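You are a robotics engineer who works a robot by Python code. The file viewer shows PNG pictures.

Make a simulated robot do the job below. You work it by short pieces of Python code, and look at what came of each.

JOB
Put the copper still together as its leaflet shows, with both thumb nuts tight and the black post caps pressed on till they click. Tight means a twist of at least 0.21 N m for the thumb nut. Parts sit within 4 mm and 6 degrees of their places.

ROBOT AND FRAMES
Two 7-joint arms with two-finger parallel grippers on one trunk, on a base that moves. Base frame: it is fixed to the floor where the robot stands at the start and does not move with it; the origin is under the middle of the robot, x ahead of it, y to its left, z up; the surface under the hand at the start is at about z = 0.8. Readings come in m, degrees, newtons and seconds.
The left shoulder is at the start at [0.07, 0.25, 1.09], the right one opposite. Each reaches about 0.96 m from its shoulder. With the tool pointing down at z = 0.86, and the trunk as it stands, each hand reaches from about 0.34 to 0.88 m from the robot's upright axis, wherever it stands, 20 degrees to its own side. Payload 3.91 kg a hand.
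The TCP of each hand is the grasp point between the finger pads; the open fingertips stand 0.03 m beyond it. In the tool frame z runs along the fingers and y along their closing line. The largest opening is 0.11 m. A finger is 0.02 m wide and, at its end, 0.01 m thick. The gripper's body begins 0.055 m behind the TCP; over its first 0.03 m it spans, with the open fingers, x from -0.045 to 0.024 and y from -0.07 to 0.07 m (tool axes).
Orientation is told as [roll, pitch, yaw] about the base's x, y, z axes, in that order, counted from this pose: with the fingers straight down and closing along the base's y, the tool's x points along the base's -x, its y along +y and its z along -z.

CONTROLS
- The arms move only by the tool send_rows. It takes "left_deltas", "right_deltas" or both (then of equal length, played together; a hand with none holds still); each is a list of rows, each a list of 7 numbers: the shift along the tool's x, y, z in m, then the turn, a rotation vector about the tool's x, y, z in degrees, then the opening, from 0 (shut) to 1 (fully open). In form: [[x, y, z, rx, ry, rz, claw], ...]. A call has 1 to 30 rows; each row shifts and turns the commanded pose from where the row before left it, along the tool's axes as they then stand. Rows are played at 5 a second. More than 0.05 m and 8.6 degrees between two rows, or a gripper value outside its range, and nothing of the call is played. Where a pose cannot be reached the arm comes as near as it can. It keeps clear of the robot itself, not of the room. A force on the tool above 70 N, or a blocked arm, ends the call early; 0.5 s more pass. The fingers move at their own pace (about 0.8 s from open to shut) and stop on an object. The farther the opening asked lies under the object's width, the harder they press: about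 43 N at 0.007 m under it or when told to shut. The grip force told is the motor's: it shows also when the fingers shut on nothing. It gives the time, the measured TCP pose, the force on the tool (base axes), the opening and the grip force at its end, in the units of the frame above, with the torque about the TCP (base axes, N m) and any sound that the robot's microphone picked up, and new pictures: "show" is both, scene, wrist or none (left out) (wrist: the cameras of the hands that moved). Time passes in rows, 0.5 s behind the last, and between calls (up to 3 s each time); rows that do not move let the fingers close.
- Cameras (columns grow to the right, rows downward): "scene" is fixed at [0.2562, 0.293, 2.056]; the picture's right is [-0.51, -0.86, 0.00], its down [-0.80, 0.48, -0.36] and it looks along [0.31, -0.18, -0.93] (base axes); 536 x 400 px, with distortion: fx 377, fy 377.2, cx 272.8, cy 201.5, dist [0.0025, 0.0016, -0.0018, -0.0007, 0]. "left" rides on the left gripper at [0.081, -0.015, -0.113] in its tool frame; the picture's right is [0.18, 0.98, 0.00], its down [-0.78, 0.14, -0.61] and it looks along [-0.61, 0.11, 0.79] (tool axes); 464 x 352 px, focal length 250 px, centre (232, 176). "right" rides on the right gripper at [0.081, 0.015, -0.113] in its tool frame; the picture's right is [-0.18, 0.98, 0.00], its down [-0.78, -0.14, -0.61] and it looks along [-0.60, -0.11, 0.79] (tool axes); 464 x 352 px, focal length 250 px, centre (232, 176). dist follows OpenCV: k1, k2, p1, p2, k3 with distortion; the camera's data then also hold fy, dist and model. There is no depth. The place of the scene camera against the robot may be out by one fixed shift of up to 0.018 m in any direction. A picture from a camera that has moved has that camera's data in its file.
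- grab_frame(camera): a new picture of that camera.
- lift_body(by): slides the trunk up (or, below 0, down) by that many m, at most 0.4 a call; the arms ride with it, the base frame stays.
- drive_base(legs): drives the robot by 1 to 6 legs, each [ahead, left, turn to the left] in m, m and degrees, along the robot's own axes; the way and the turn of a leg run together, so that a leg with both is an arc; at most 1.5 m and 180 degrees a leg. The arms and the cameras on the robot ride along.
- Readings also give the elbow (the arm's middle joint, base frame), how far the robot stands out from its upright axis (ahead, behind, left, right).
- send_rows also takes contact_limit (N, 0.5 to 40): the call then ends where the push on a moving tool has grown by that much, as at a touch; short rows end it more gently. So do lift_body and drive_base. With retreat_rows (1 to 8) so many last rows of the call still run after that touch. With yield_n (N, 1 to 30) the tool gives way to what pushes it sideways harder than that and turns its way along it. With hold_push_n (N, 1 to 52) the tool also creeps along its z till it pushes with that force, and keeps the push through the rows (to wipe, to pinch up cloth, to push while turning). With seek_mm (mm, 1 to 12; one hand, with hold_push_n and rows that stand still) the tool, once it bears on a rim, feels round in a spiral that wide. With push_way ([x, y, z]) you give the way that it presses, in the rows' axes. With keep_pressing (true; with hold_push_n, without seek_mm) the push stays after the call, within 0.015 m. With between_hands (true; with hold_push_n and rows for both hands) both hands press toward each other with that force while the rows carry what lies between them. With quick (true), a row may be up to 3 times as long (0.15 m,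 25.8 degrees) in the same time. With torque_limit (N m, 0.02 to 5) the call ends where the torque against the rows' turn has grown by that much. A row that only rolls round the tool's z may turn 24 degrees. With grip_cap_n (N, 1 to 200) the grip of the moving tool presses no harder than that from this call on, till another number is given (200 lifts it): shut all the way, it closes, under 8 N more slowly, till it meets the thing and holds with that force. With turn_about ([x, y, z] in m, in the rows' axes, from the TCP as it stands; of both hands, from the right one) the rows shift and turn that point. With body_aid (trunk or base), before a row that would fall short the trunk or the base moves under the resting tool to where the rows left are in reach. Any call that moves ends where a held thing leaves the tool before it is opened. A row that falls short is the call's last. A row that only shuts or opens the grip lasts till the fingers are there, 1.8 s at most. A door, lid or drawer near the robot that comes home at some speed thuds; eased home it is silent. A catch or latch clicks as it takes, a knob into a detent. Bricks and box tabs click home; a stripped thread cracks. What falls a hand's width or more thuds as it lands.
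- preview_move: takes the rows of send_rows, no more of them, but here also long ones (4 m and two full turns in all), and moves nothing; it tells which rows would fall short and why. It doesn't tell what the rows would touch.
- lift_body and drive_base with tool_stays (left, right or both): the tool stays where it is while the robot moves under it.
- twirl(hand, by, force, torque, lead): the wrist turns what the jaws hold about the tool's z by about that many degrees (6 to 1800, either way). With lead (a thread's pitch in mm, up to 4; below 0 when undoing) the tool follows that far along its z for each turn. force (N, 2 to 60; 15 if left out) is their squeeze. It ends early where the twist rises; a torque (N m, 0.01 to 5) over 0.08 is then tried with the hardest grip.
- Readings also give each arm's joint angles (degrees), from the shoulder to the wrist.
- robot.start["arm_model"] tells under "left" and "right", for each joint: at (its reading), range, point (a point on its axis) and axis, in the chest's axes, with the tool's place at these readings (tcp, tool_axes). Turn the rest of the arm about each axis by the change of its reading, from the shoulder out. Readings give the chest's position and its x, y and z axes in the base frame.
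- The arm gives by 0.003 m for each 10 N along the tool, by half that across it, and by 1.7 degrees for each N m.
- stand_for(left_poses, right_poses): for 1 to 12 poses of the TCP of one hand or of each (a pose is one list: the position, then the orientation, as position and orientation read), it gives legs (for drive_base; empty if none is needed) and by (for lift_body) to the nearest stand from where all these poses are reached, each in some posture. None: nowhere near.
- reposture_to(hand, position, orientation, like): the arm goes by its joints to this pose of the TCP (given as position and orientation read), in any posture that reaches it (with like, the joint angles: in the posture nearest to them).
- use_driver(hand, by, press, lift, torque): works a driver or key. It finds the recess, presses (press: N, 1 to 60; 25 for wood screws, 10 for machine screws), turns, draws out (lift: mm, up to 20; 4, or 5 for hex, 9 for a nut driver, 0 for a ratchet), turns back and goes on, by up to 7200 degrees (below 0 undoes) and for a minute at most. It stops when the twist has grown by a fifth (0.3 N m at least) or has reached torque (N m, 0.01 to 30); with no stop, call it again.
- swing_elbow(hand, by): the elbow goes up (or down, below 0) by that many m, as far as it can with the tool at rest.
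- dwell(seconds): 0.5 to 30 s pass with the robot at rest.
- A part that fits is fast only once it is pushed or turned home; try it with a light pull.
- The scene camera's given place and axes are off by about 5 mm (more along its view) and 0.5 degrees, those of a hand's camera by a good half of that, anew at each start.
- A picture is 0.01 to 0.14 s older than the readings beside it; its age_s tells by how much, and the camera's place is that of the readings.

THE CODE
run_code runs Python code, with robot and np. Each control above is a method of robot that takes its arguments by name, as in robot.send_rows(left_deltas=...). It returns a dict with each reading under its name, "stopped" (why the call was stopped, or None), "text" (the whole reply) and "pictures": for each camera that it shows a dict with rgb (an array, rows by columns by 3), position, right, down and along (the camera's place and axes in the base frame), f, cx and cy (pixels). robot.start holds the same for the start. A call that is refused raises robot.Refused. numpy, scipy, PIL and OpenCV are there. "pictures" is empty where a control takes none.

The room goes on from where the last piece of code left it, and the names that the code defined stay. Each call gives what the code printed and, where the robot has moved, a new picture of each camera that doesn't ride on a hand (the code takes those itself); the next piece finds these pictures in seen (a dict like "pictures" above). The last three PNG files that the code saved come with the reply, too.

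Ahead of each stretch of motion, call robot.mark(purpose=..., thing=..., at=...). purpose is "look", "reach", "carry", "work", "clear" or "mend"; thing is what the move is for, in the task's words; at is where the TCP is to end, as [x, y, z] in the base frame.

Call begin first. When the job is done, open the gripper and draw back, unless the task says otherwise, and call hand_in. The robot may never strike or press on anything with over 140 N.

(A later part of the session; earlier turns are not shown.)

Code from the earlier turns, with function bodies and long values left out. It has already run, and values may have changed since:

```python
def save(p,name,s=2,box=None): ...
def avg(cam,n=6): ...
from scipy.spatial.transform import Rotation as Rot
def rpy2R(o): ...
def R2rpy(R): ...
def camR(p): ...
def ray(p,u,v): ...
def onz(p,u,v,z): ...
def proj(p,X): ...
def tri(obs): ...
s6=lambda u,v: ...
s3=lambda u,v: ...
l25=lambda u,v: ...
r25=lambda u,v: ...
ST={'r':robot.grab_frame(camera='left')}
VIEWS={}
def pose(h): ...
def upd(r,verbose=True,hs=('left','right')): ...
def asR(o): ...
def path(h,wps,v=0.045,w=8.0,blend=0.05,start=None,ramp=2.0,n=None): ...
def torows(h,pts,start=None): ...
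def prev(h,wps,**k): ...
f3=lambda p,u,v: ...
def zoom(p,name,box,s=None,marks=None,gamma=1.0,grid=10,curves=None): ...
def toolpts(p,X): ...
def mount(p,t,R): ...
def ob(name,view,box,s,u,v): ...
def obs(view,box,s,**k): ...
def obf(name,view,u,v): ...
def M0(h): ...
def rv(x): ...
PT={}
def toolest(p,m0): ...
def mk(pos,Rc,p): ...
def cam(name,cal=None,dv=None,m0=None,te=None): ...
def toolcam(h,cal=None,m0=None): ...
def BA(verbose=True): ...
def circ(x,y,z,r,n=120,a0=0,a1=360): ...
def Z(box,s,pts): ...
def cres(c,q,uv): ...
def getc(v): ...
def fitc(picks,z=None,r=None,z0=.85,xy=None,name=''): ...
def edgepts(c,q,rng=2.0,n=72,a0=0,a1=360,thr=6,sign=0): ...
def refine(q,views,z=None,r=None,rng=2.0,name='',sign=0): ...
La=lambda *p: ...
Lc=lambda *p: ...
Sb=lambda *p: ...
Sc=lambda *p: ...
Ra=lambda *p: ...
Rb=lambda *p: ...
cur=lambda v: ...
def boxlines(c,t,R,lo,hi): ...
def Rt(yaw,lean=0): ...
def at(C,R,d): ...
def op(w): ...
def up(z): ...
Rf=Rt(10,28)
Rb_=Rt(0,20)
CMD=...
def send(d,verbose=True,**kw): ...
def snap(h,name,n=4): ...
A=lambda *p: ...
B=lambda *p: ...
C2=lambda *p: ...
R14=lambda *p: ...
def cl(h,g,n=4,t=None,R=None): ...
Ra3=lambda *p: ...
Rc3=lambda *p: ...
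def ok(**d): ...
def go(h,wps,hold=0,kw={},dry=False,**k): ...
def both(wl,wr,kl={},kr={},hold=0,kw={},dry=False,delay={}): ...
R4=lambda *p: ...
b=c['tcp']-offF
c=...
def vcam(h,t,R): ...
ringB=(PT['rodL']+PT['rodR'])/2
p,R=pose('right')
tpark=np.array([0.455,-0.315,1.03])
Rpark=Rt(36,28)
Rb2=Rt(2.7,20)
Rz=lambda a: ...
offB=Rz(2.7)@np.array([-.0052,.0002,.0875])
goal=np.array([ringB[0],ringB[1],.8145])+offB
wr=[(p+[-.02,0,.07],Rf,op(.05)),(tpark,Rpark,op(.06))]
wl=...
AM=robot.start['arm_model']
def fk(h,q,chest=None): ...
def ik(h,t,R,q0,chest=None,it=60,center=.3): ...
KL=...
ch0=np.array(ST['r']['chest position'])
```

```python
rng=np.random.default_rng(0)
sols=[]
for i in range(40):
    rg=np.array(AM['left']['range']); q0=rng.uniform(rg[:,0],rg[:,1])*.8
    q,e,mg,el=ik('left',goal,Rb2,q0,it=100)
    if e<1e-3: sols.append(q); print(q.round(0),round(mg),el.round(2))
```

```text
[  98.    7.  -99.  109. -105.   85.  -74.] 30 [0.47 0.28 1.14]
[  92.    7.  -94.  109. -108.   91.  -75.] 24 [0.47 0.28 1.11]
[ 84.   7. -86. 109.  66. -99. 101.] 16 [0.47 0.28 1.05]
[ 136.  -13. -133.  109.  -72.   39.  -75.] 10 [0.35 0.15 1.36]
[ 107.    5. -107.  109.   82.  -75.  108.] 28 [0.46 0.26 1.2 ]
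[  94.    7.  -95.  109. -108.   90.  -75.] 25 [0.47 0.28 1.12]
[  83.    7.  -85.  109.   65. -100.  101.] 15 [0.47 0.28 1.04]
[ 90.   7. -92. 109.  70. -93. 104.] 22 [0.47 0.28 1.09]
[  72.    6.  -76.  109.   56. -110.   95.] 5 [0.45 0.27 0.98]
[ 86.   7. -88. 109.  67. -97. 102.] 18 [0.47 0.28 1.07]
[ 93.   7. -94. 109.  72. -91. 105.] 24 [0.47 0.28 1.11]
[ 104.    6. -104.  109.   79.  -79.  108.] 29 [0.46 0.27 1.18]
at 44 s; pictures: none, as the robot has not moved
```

```python
qn=np.array([107,5,-107,109,82,-75,108.])
for k,(t,R) in KL.items():
    q,e,mg,el=ik('left',np.array(t),R,qn,it=100); print('  ',k,q.round(0),round(e,3),round(mg),el.round(2))
q0=np.array(ST['r']['left_joint angles'])
def selfmotion(h,t,R,qs,n=60,step=4):
    out=[]
    for sg in (1,-1):
        q=np.array(qs,float); d0=None
        for i in range(n):
            p,Q,Ps,As=fk(h,q); J=np.r_[np.cross(As,p-Ps).T,As.T]; d=np.linalg.svd(J)[2][-1]
            d=d*sg if d0 is None else d*np.sign(d@d0); d0=d
            q,e,mg,el=ik(h,t,R,q+step*d,it=4,center=0)
            if e>1e-3 or mg<3: break
            out.append((q,el))
    return out
res=[]
for ta in ([.60,.47,1.03],[.55,.50,1.06],[.52,.42,1.06]):
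    qa,e,mg,el=ik('left',np.array(ta),Rb_,q0,center=0); print('from',ta,qa.round(0),el.round(2))
    for tb in ([.50,.40,1.06],[.46,.25,1.06],[.42,.12,1.05]):
        qb,e,mg,el=ik('left',np.array(tb),Rb2,qn)
        best=None
        for qq,el in [(qb,el)]+selfmotion('left',np.array(tb),Rb2,qb)[::3]:
            F=[fk('left',qa+(qq-qa)*s) for s in np.linspace(0,1,21)]
            T=np.array([f[0] for f in F]); tilt=max(np.degrees(np.arccos((f[1]@Rb_.T)[2,2])) for f in F)
            dev=np.linalg.norm(T-np.linspace(T[0],T[-1],21),axis=1).max()
            if best is None or dev+tilt/300<best[0]: best=(dev+tilt/300,dev,tilt,qq,el,T.min(0),T.max(0))
        print('   to',tb,[np.round(b,2) for b in best[1:]])
```

```text
transit [116.   3. -99. 119.  92. -80. 118.] 0.0 25 [0.43 0.25 1.27]
   boiler [ 104.    5. -105.  109.   80.  -78.  108.] 0.0 28 [0.46 0.27 1.19]
   sieve pl [ 100.    7. -101.   99.   99.  -79.   26.] 0.0 30 [0.46 0.28 1.16]
   sieve pl0 [ 104.    6. -105.  109.   79.  -78.  106.] 0.0 29 [0.46 0.27 1.18]
   sieve pk [ 100.  102. -109.  120.   84.  -83.   19.] 0.0 24 [0.01 0.65 1.08]
   g2 [  97.   76. -108.   79.   94.  -79.    3.] 0.0 36 [0.18 0.63 1.1 ]
   col pl [107.   8. -98.  98. 106. -82.  28.] 0.0 31 [0.45 0.28 1.2 ]
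   nutR [114.  -2. -93.  83. 114. -89.  25.] 0.0 21 [0.44 0.21 1.25]
   nut1 [  94.   52. -105.   83.   89.  -69.   32.] 0.0 42 [0.33 0.55 1.1 ]
   basket [  96.   68. -106.   72.   94.  -61.    4.] 0.0 41 [0.24 0.61 1.1 ]
   cap [104. -11. -95.  77. 105. -86.  -1.] 0.0 12 [0.45 0.16 1.19]
from [0.6, 0.47, 1.03] [-29. 121.  26. 100. 107. -61.  25.] [0.19 0.59 1.27]
code30:25: RuntimeWarning: invalid value encountered in arccos
  T=np.array([f[0] for f in F]); tilt=max(np.degrees(np.arccos((f[1]@Rb_.T)[2,2])) for f in F)
   to [0.5, 0.4, 1.06] [np.float64(0.16), np.float64(nan), array([ 124.47,   76.75, -104.06,  120.26,   92.17,  -88.99,   45.62]), array([0.16, 0.63, 1.15]), array([0.47, 0.4 , 1.  ]), array([0.6 , 0.58, 1.06])]
   to [0.46, 0.25, 1.06] [np.float64(0.15), np.float64(nan), array([ 125.  ,   60.14, -102.15,  131.2 ,   95.86,  -86.69,   72.6 ]), array([0.25, 0.59, 1.21]), array([0.46, 0.25, 0.98]), array([0.6 , 0.54, 1.06])]
   to [0.42, 0.12, 1.05] [np.float64(0.15), np.float64(nan), array([124.17,  38.7 , -98.82, 133.47,  98.18, -83.48,  95.91]), array([0.34, 0.48, 1.27]), array([0.42, 0.12, 0.97]), array([0.6 , 0.53, 1.05])]
from [0.55, 0.5, 1.06] [-16. 112.  22. 104. 104. -70.  23.] [0.13 0.62 1.24]
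   to [0.5, 0.4, 1.06] [np.float64(0.11), np.float64(nan), array([ 124.47,   76.75, -104.06,  120.26,   92.17,  -88.99,   45.62]), array([0.16, 0.63, 1.15]), array([0.48, 0.4 , 1.01]), array([0.55, 0.55, 1.06])]
   to [0.46, 0.25, 1.06] [np.float64(0.1), np.float64(nan), array([ 125.  ,   60.14, -102.15,  131.2 ,   95.86,  -86.69,   72.6 ]), array([0.25, 0.59, 1.21]), array([0.46, 0.25, 1.  ]), array([0.55, 0.53, 1.06])]
   to [0.42, 0.12, 1.05] [np.float64(0.1), np.float64(nan), array([124.17,  38.7 , -98.82, 133.47,  98.18, -83.48,  95.91]), array([0.34, 0.48, 1.27]), array([0.42, 0.12, 0.99]), array([0.55, 0.52, 1.06])]
from [0.52, 0.42, 1.06] [-14. 117.  22. 116. 104. -67.  36.] [0.13 0.6  1.27]
   to [0.5, 0.4, 1.06] [np.float64(0.12), np.float64(nan), array([ 124.47,   76.75, -104.06,  120.26,   92.17,  -88.99,   45.62]), array([0.16, 0.63, 1.15]), array([0.46, 0.4 , 1.01]), array([0.52, 0.51, 1.06])]
   to [0.46, 0.25, 1.06] [np.float64(0.11), np.float64(nan), array([ 125.  ,   60.14, -102.15,  131.2 ,   95.86,  -86.69,   72.6 ]), array([0.25, 0.59, 1.21]), array([0.46, 0.25, 1.01]), array([0.52, 0.47, 1.06])]
   to [0.42, 0.12, 1.05] [np.float64(0.11), np.float64(nan), array([124.17,  38.7 , -98.82, 133.47,  98.18, -83.48,  95.91]), array([0.34, 0.48, 1.27]), array([0.42, 0.12, 1.  ]), array([0.52, 0.46, 1.06])]
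at 44 s; pictures: none, as the robot has not moved
```

```python
p,R=pose('right')
robot.mark(purpose='carry',thing='boiler toward its ring (right hand draws back from the flask)',at=[0.55,0.50,1.11])
wr=[(p+[-.02,0,.07],Rf,op(.05)),(tpark,Rpark,op(.06))]
wl=[([0.625,0.49,0.975],Rb_),([0.55,0.50,1.11],Rb_)]
both(wl,wr,kl=dict(v=[.03,.04]),kr=dict(v=.03))
qa=np.array(ST['r']['left_joint angles']); tb=np.array([.41,.12,1.08])
qb,e,mg,el=ik('left',tb,Rb2,np.array([124.17,38.7,-98.82,133.47,98.18,-83.48,95.91]),center=0)
for qq,el in [(qb,el)]+selfmotion('left',tb,Rb2,qb,n=12)[::4]:
    F=[fk('left',qa+(qq-qa)*s) for s in np.linspace(0,1,21)]
    bb=np.array([(f[0]+(circ(0,0,0,.047,12)-offB)@(f[1]@Rb2.T).T)[:,2].min() for f in F]); tilt=max(np.degrees(np.arccos(min(1,(f[1]@Rb_.T)[2,2]))) for f in F)
    T=np.array([f[0] for f in F]); print(qq.round(0),'tilt',round(tilt),'lowest',bb.min().round(3),T.min(0),T.max(0))
```

```text
t 47.2 stopped: None
  left [0.549, 0.5005, 1.11] [-0.1, -20.1, -0.1] F [0.3, 0.5, -4.7] T [0.0, 0.03, 0.0] open 0.0669 grip 0.0 q [-13.6, 114.2, 24.4, 101.3, 108.0, -75.0, 20.8]
  right [0.4532, -0.3131, 1.0301] [0.0, -27.9, 35.9] F [-0.3, -0.2, -0.4] T [0.03, 0.0, 0.01] open 0.0596 grip 0.0 q [111.3, 81.3, -92.5, 132.7, -83.1, 74.5, -162.8]
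  extra {"left joints allow a turn about the tool's z of": [190.0, -170.0], "right joints allow a turn about the tool's z of": [330.0, -10.0]}
   read-cmd left [-1.7  0.4 -3.4] [-0.29 -0.2  -0.37]
   read-cmd right [-0.7  1.8 -2.2] [-0.06  0.08 -0.1 ]
[127.  39. -96. 133. 103. -85.  95.] tilt 36 lowest 0.932 [0.41   0.1199 1.0307] [0.5455 0.5253 1.1124]
[129.  39. -99. 133. 103. -83.  94.] tilt 36 lowest 0.933 [0.41   0.1184 1.0319] [0.5455 0.5253 1.1124]
[ 138.   37. -108.  133.  107.  -76.   92.] tilt 39 lowest 0.938 [0.41   0.111  1.0363] [0.5455 0.5255 1.1124]
[ 147.   34. -118.  133.  110.  -68.   89.] tilt 42 lowest 0.941 [0.41   0.0974 1.0399] [0.5455 0.5255 1.1124]
[125.  39. -94. 133. 102. -87.  95.] tilt 35 lowest 0.93 [0.41   0.12   1.0295] [0.5455 0.5253 1.1124]
[115.  39. -84. 133.  99. -95.  97.] tilt 33 lowest 0.923 [0.41   0.12   1.0228] [0.5455 0.5251 1.1124]
[ 106.   38.  -74.  133.   97. -103.   98.] tilt 32 lowest 0.915 [0.41   0.12   1.0153] [0.5455 0.5248 1.1124]
at 48 s; pictures: scene
```

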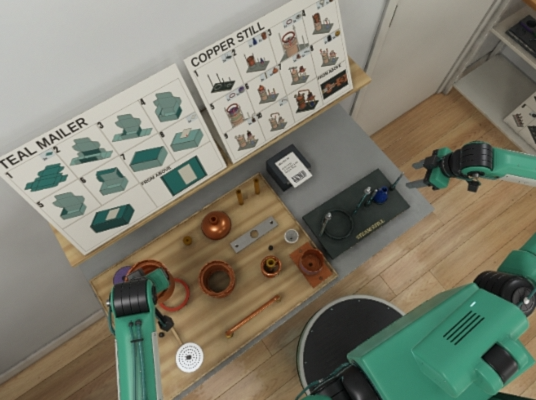

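```python
snap('left','L4'); snap('right','R6')
tb=np.array([.41,.12,1.10])
qb,e,mg,el=ik('left',tb,Rb2,np.array([127,39,-96,133,103,-85,95.]),center=0)
F=[fk('left',qa+(qb-qa)*s) for s in np.linspace(0,1,11)]
for f in F: print(f[0].round(3),(f[0]+(circ(0,0,0,.047,12)-offB)@(f[1]@Rb2.T).T)[:,2].min().round(3),R2rpy(f[1]).round(0),f[2][3].round(2))
robot.mark(purpose='carry',thing='boiler to its ring',at=list(tb))
r=upd(robot.reposture_to(hand='left',position=list(map(float,tb)),orientation=list(map(float,R2rpy(Rb2))),like=list(map(float,qb))))
CMD['left']=(tb,Rb2)
snap('left','L5')
zoom(VIEWS['L5'],'a.png',(0,0,464,230),4,gamma=.7)
zoom(VIEWS['R6'],'b.png',(0,0,464,230),4,gamma=.7)
```

```text
snap L4 cam-read [-1.5  0.4 -1.2] [ 0.13 -0.07  0.01]
   snap R6 cam-read [ 1.3  0.8 -0.4] [ 0.   -0.13  0.  ]
[0.546 0.5   1.112] 1.025 [ -0. -20.  -0.] [0.13 0.61 1.26]
[0.512 0.525 1.095] 1.001 [ -9. -20.  12.] [0.09 0.63 1.21]
[0.494 0.518 1.069] 0.972 [-18. -17.  21.] [0.07 0.64 1.16]
[0.493 0.484 1.048] 0.949 [-26. -13.  25.] [0.08 0.65 1.11]
[0.499 0.426 1.04 ] 0.941 [-32.  -9.  24.] [0.12 0.65 1.07]
[0.505 0.356 1.046] 0.948 [-35.  -7.  21.] [0.17 0.64 1.05]
[0.5   0.282 1.062] 0.964 [-34.  -6.  16.] [0.22 0.62 1.06]
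[0.483 0.214 1.08 ] 0.981 [-30.  -7.  10.] [0.27 0.59 1.09]
[0.457 0.16  1.093] 0.994 [-23. -10.   6.] [0.31 0.56 1.14]
[0.431 0.128 1.099] 1.002 [-12. -14.   3.] [0.33 0.53 1.21]
[0.41 0.12 1.1 ] 1.012 [ -0. -20.   3.] [0.32 0.49 1.29]
t 59.5 stopped: None
  left [0.4096, 0.1179, 1.0997] [0.0, -19.7, 2.7] F [0.2, 0.3, -4.0] T [0.02, 0.01, 0.03] open 0.0669 grip 0.2 q [126.5, 39.0, -92.3, 131.1, 105.2, -88.6, 94.0]
  right [0.455, -0.3146, 1.0299] [0.2, -28.1, 35.7] F [-0.9, 0.3, 0.4] T [-0.01, 0.0, -0.03] open 0.0596 grip 0.0 q [115.0, 81.4, -96.5, 132.8, -82.9, 73.8, -162.8]
   snap L5 cam-read [ 0.8  0.7 -1.4] [ 0.06  0.   -0.01]
a.png box (0, 0) scale 4
b.png box (0, 0) scale 4
at 62 s; pictures: scene, a.png, b.png
```

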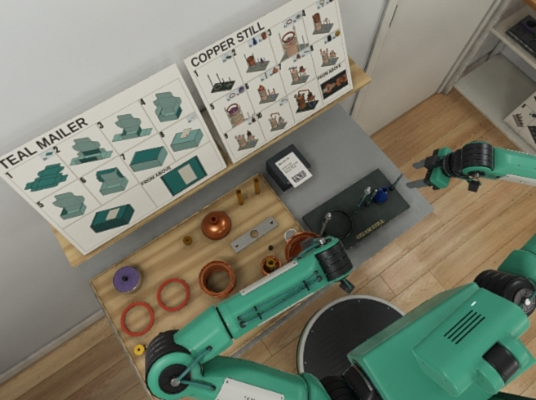

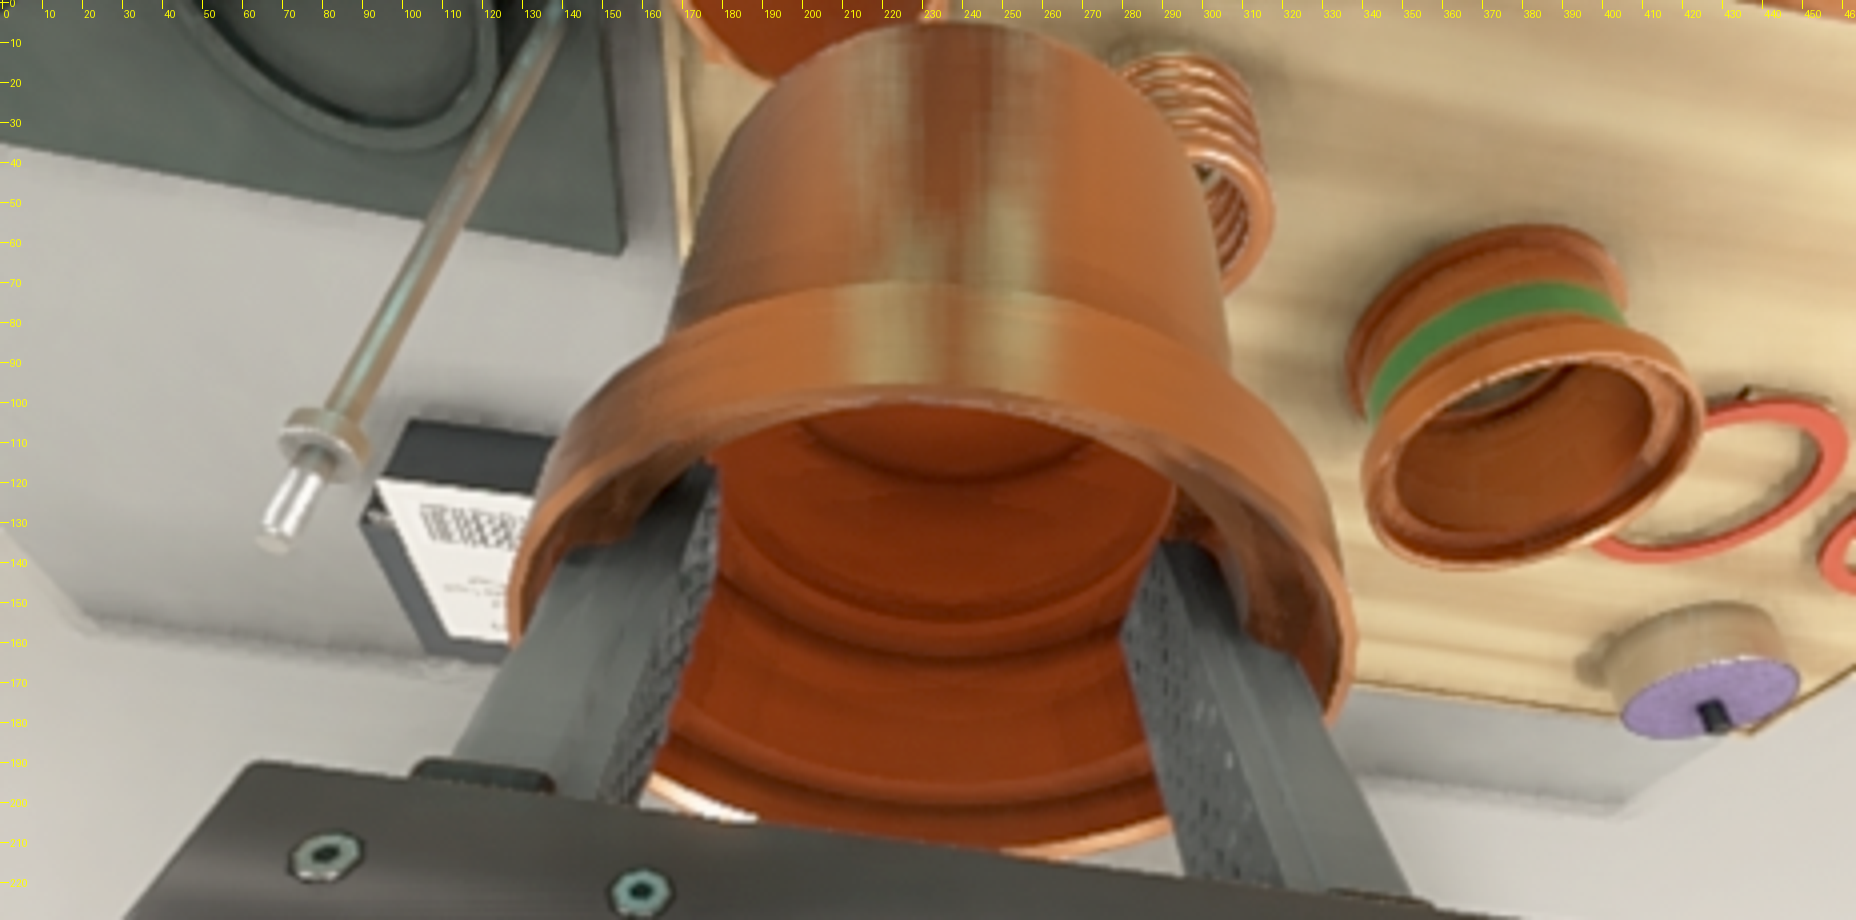

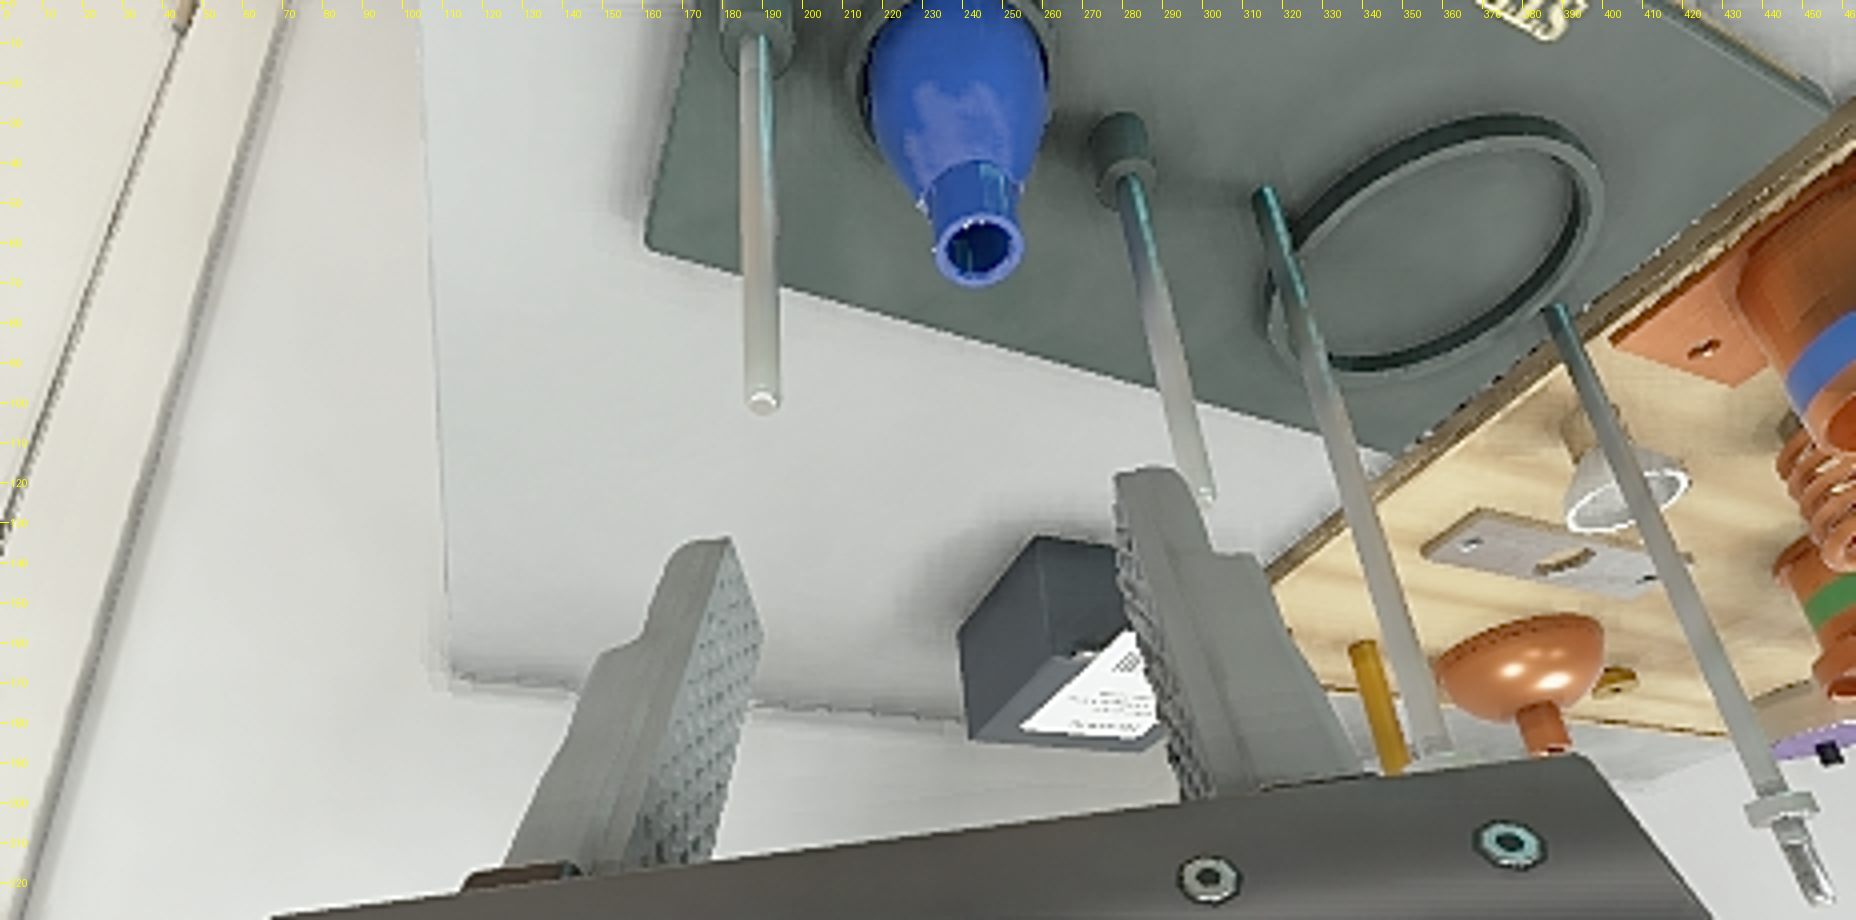

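```python
obs('L5',(0,0),4,rodL=(274,543),colL=(320,455),baseFL=(622,255),lab1=(376,478),bknob=(1719,725))
obs('R6',(0,0),4,post2=(763,404),baseFR=(645,246),foot1=(1127,181),rodRb=(1265,194),rodLb=(1553,311),rodL=(1818,901),dome=(1554,751),condh1=(1705,349),condc1=(1608,344),funnel=(1627,492),barc1=(1422,553))
BA(['rodL','colL','post2','post1','rodR','rodRb','rodLb'])
ringB=(PT['rodL']+PT['rodR'])/2; goal=np.array([ringB[0],ringB[1],.8145])+offB
robot.mark(purpose='carry',thing='boiler to its ring',at=list(goal))
go('left',[([0.385,0.02,1.05],Rb2),([0.39,-0.083,0.98],Rb2),(goal+[0,0,.05],Rb2),(goal+[0,0,.022],Rb2)],v=[.04,.035,.025,.015],blend=[.05,.04,.02])
snap('left','L6');snap('right','R7')
c=cam('L6'); b=c['tcp']-offB; print(b,ringB)
cv=lambda c:[proj(c,circ(ringB[0],ringB[1],.825,r,n=70)) for r in (.048,.054)]+[proj(c,circ(*b,.0462,n=50)),proj(c,circ(b[0],b[1],b[2]+.089,.0561,n=50))]
zoom(VIEWS['L6'],'a.png',(50,0,400,220),5,gamma=.7,marks=proj(c,[PT[k] for k in ('post1','foot1','foot2','rodRb','rodLb','baseFL','baseFR')]),curves=cv(c))
c=cam('R7')
zoom(VIEWS['R7'],'b.png',(290,10,464,200),6,gamma=.7,marks=proj(c,[PT[k] for k in ('post1','post2','foot1','foot2','rodRb','rodLb','baseFL','baseFR')]),curves=cv(c))
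```

```text
cost 72.07652843706134 423
S [14.3446  5.3642  7.5934] [-0.612  -0.222   0.0632]
left [-2.0622  0.0942  2.2063] [-0.5039  0.0641 -0.143 ]
right [-0.6426  0.2309 -0.375 ] [-0.1611 -0.1725 -0.0934]
fg [0.0097 0.0297 0.0007]
L0 [ 0.0175  0.0656 -0.0029] [-0.0139  0.0003  0.0152]
L1 [-0.2268  0.1213 -0.0849] [-0.0015  0.003  -0.0077]
L5 [-0.0284 -0.253   0.0005] [ 0.002  -0.0119  0.0092]
R0 [-0.0221  0.9106 -0.0879] [-0.0319  0.0078  0.029 ]
R1 [ 0.1028 -0.2833  0.3115] [ 0.0038  0.0007 -0.0091]
R3 [-0.4909 -0.181  -0.7037] [-0.0011  0.0298 -0.0247]
R4 [ 0.2997 -0.1013  0.1175] [ 0.0039 -0.0036 -0.005 ]
R6 [ 0.2928 -0.0465  0.3248] [ 0.0234 -0.0388  0.0231]
leaf1 [ 0.0031 -0.025   0.0144] [0.001  0.0001 0.0006]
post2 [ 0.4982 -0.3213  0.9501] {'R0': [0.2, -0.1], 'S': [0.2, -0.0], 'R6': [-0.1, -0.2]}
post1 [ 0.4932 -0.2097  0.9499] {'R0': [0.2, -0.4], 'S': [-0.1, 0.2], 'R3': [-0.3, 0.7]}
rodR [ 0.4903 -0.153   1.0455] {'R0': [-0.0, -0.4], 'S': [0.2, -0.1]}
rodRb [ 0.4903 -0.153   0.8145] {'R0': [-0.0, 0.3], 'S': [-0.7, 0.5], 'R3': [0.2, 0.0], 'R6': [-0.8, -0.5]}
rodL [ 0.4839 -0.0088  1.0454] {'R0': [0.1, 0.1], 'S': [-0.1, -1.1], 'L5': [-0.2, -0.1], 'R6': [0.6, -0.3]}
colL [ 0.4838 -0.0088  1.0199] {'R0': [-0.1, 0.2], 'L5': [0.1, -0.1]}
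rodLb [ 0.4839 -0.0088  0.8145] {'R0': [0.7, 0.2], 'L0': [0.7, -0.7], 'S': [-0.1, -0.2], 'R3': [0.3, 0.6], 'R6': [0.0, -0.9]}
t 65.4 stopped: None
  left [0.4839, -0.0801, 0.9244] [0.3, -20.1, 2.6] F [0.9, -0.2, -4.6] T [-0.03, 0.01, -0.04] open 0.0669 grip 0.0 q [111.0, 5.1, -107.3, 109.5, 84.9, -74.6, 107.4]
  extra {"left joints allow a turn about the tool's z of": [280.0, -60.0]}
   read-cmd left [ 0.7 -1.3 -0.2] [0.27 0.21 0.  ]
   snap L6 cam-read [-0.9  1.1 -1.6] [-0.04 -0.13 -0.01]
   snap R7 cam-read [0.  0.5 0.1] [-0.1   0.02  0.08]
[ 0.4887 -0.0795  0.8362] [ 0.4871 -0.0809  1.0455]
a.png box (50, 0) scale 5
b.png box (290, 10) scale 6
at 69 s; pictures: scene, a.png, b.png
```

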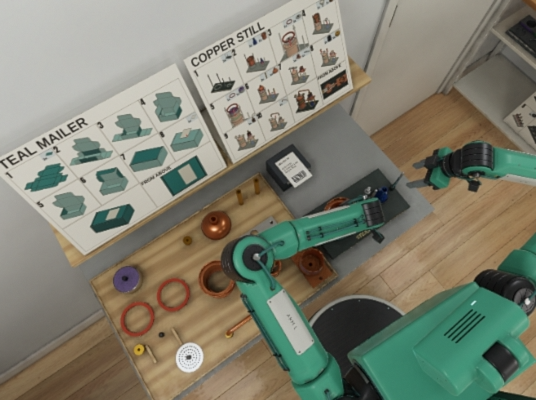

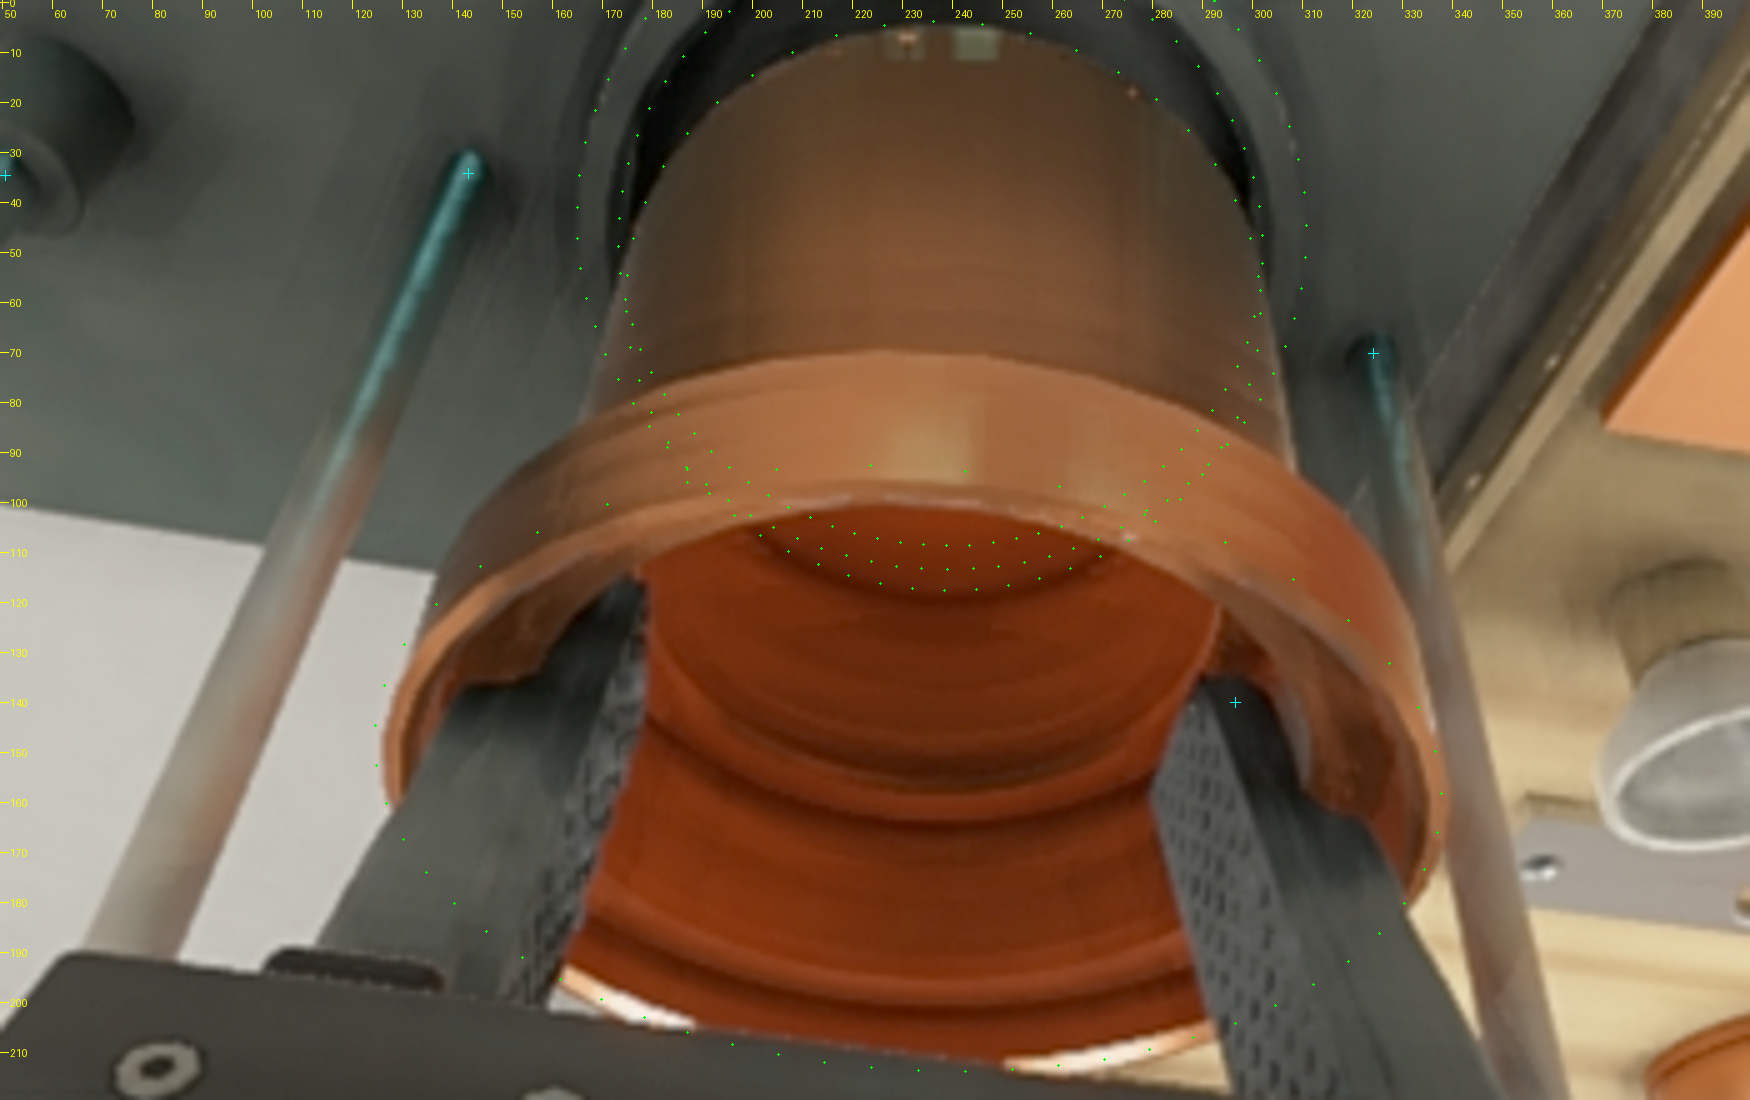

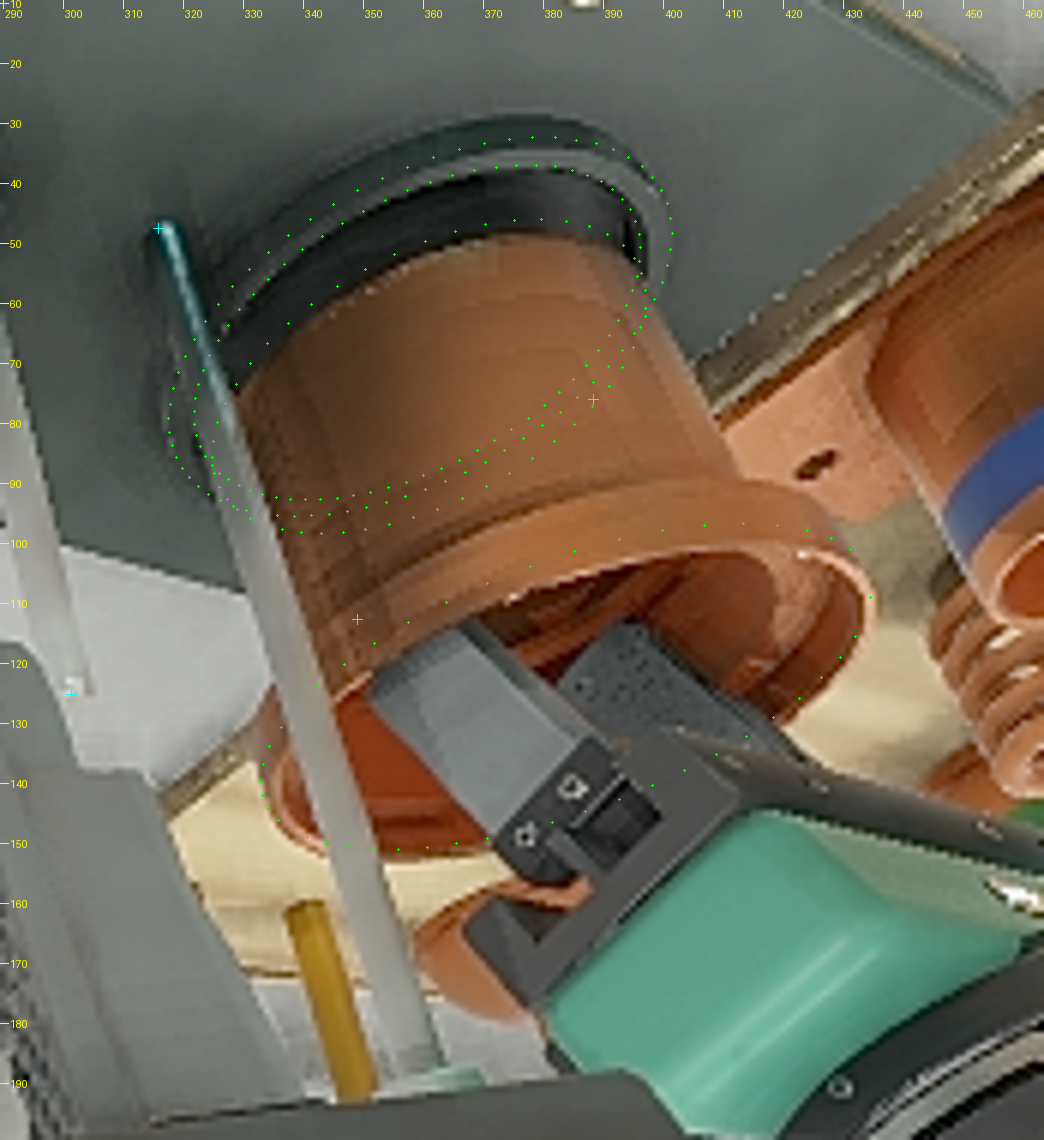

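```python
A=lambda *p:Z((50,0),5,p); B=lambda *p:Z((290,10),6,p)
bq=fitc({'L6':A((640,215),(690,140),(800,62),(940,28),(1060,48),(1160,105),(1235,190)),'R7':B((245,385),(320,318),(420,262),(520,235),(590,240),(625,262))},name='boiler foot')
bq=refine(bq,[('L6',120,240),('R7',170,290)],name='boiler foot')
tq=fitc({'L6':A((383,760),(440,620),(600,528),(900,482),(1200,535),(1380,660),(1448,810),(1420,900),(600,998),(1100,1072)),'R7':B((272,770),(320,850),(420,858),(800,715),(878,610),(830,552),(700,547),(520,590))},name='boiler top')
rq=fitc({'L6':A((612,230),(635,135),(700,45),(1180,40),(1250,150),(1272,240)),'R7':B((260,295),(380,210),(520,170),(600,185),(648,255),(193,430)),'R6':Z((0,0),4,[(1330,358),(1400,371),(1500,330),(1570,250),(1590,200),(1540,152),(1450,155),(1330,218)])},name='ring inner')
rq=refine(rq,[('L6',100,150),('L6',210,260),('R7',150,300),('R6',0,360)],name='ring inner',sign=1)
```

```text
boiler foot [ 0.4886 -0.0788  0.8407  0.0471] rms 0.68
boiler foot [ 0.487  -0.0795  0.8402  0.046 ] med 0.22 115
boiler top [ 0.4878 -0.0789  0.9271  0.0555] rms 0.93
ring inner [ 0.4871 -0.0806  0.8259  0.0486] rms 1.2
ring inner [ 0.4866 -0.0796  0.8244  0.0482] med 0.28 193
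at 69 s; pictures: none, as the robot has not moved
```

```python
p,R=pose('left')
robot.mark(purpose='carry',thing='boiler into its ring',at=list(p+[-.0008,-.0008,-.025]))
r=go('left',[(p+[-.0008,-.0008,-.006],R),(p+[-.0008,-.0008,-.031],R)],v=.004,ramp=1,blend=0,kw=dict(contact_limit=6))
snap('left','L7');snap('right','R8'); print(pose('left')[0]-p)
zoom(VIEWS['L7'],'a.png',(50,0,400,220),4,gamma=.7)
zoom(VIEWS['R8'],'b.png',(290,10,464,200),5,gamma=.7)
```

```text
t 72.0 stopped: stopped in row 7 (left hand): the force on the tool changed by as much as was asked; the commanded pose now lies on the row's line, as far along as the tool got
  left [0.483, -0.0831, 0.9076] [0.4, -20.1, 2.5] F [-0.2, 0.8, -4.3] T [0.05, 0.08, -0.03] open 0.0669 grip 0.0 q [109.4, 4.2, -108.2, 109.2, 83.2, -74.2, 108.5]
  extra {"left joints allow a turn about the tool's z of": [280.0, -60.0], 'stopped in row 7 (left hand)': "the force on the tool changed by as much as was asked; the commanded pose now lies on the row's line, as far along as the tool got"}
   read-cmd left [ 0.5 -3.4 14. ] [ 0.37  0.22 -0.06]
   snap L7 cam-read [-1.6  1.7 -0.1] [-0.09  0.04  0.11]
   snap R8 cam-read [ 0.2  0.3 -0.1] [-0.1   0.02  0.07]
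[-0.0009 -0.003  -0.0168]
a.png box (50, 0) scale 4
b.png box (290, 10) scale 5
at 76 s; pictures: scene, a.png, b.png
```

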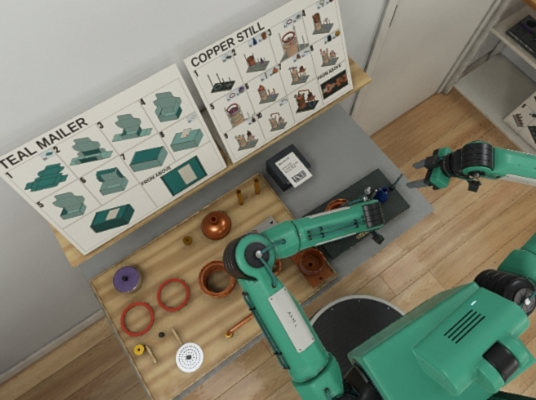

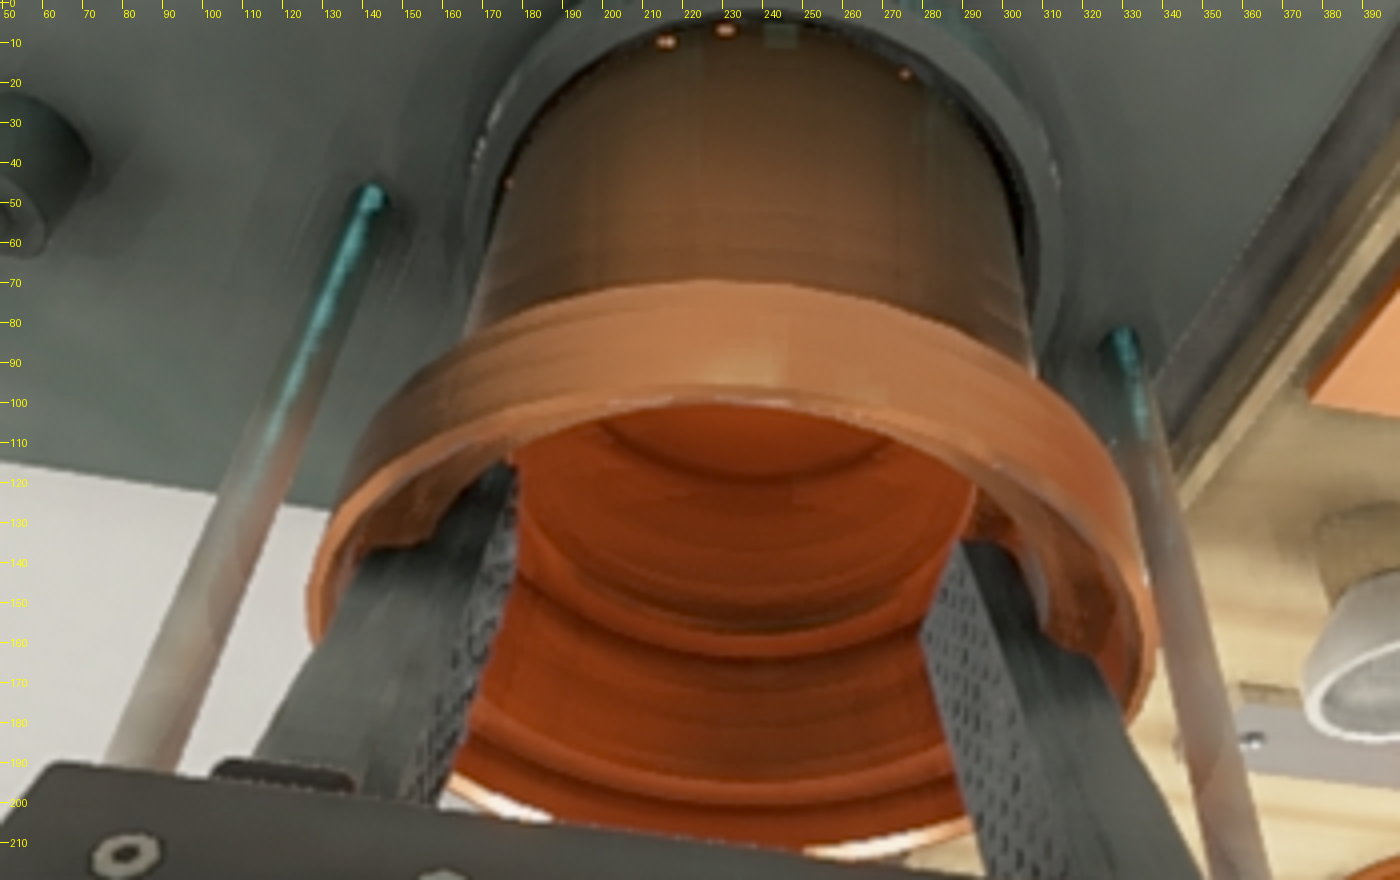

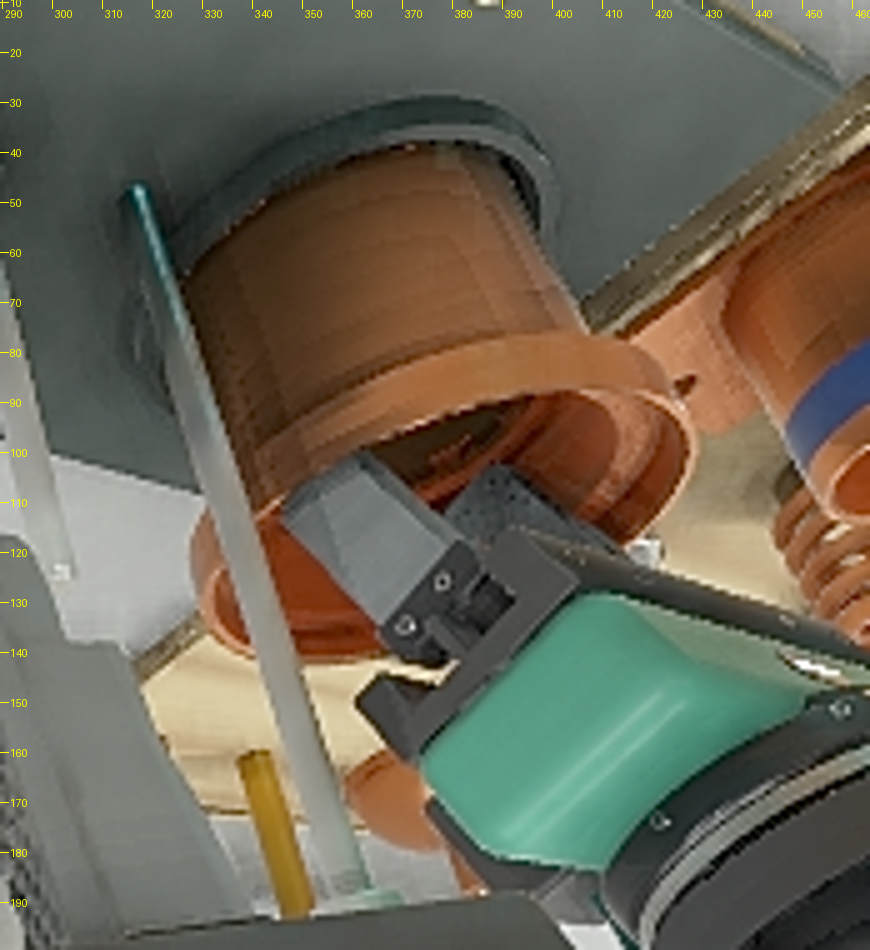

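```python
b2=refine([0.4865,-0.0815,0.824,.046],[('L7',120,240)],z=.824,name='boiler foot',sign=-1)
r2=refine([0.4866,-0.080,0.8245,.0482],[('L7',100,260)],z=.8245,name='ring inner',sign=1)
t2=refine([0.4868,-0.0815,0.910,.0555],[('L7',0,360),('R8',0,360)],name='top')
zoom(VIEWS['L7'],'a.png',(155,0,320,90),9,gamma=.5)
```

```text
boiler foot [ 0.486  -0.0817  0.824   0.0462] med 0.17 41
ring inner [ 0.4872 -0.0802  0.8245  0.0498] med 0.1 70
top [ 0.4889 -0.0808  0.909   0.0568] med 0.39 81
a.png box (155, 0) scale 9
at 76 s; pictures: a.png
```

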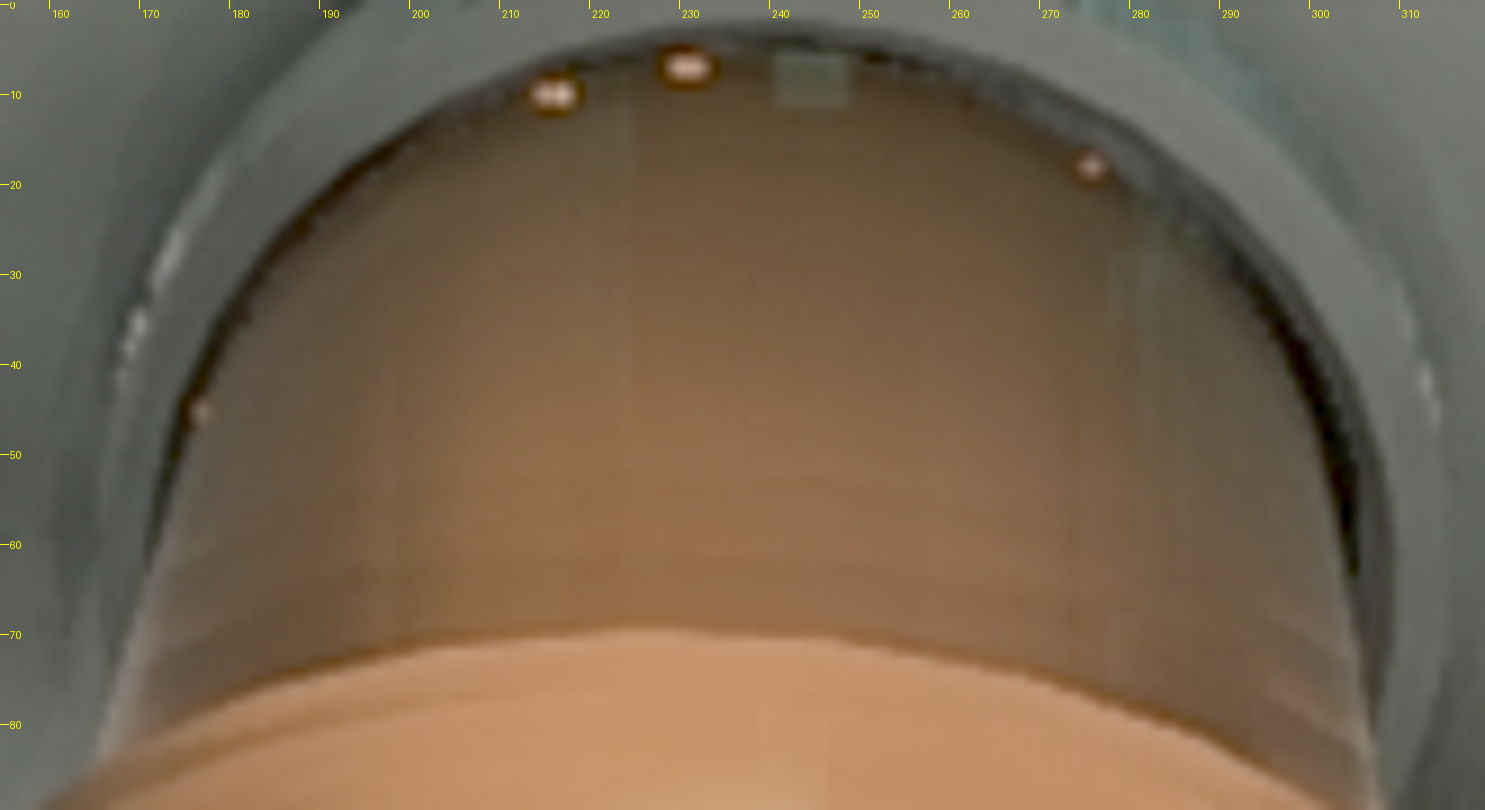

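```python
p,R=pose('left'); CMD['left']=(p,R)
r=go('left',[(p+[.0007,.0015,0],R),(p+[.0007,.0015,-.014],R)],v=.003,ramp=1,blend=0,kw=dict(contact_limit=8))
snap('left','L8');snap('right','R9'); print(pose('left')[0]-p)
t2=refine([0.4868,-0.0805,0.909+(pose('left')[0]-p)[2],.0555],[('L8',0,360),('R9',0,360)],name='top')
zoom(VIEWS['L8'],'a.png',(50,0,400,220),4,gamma=.7)
zoom(VIEWS['R9'],'b.png',(290,10,464,200),5,gamma=.7)
```

```text
t 79.9 stopped: stopped in row 6 (left hand): the force on the tool changed by as much as was asked; the commanded pose now lies on the row's line, as far along as the tool got
  left [0.4835, -0.081, 0.9033] [0.3, -19.8, 2.3] F [-1.8, -1.7, 0.1] T [0.02, 0.03, -0.04] open 0.0669 grip 0.2 q [108.7, 4.5, -108.4, 109.0, 82.9, -73.9, 108.1]
  extra {"left joints allow a turn about the tool's z of": [280.0, -60.0], 'stopped in row 6 (left hand)': "the force on the tool changed by as much as was asked; the commanded pose now lies on the row's line, as far along as the tool got"}
   read-cmd left [-0.2  0.6  9.7] [-0.11  0.3  -0.23]
   snap L8 cam-read [-0.8 -0.2 -0.1] [ 0.04 -0.01  0.1 ]
   snap R9 cam-read [0.1 0.4 0.1] [-0.08  0.01  0.07]
[ 0.0005  0.0021 -0.0043]
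top [ 0.486  -0.0803  0.9064  0.055 ] med 0.4 61
a.png box (50, 0) scale 4
b.png box (290, 10) scale 5
at 84 s; pictures: scene, a.png, b.png
```

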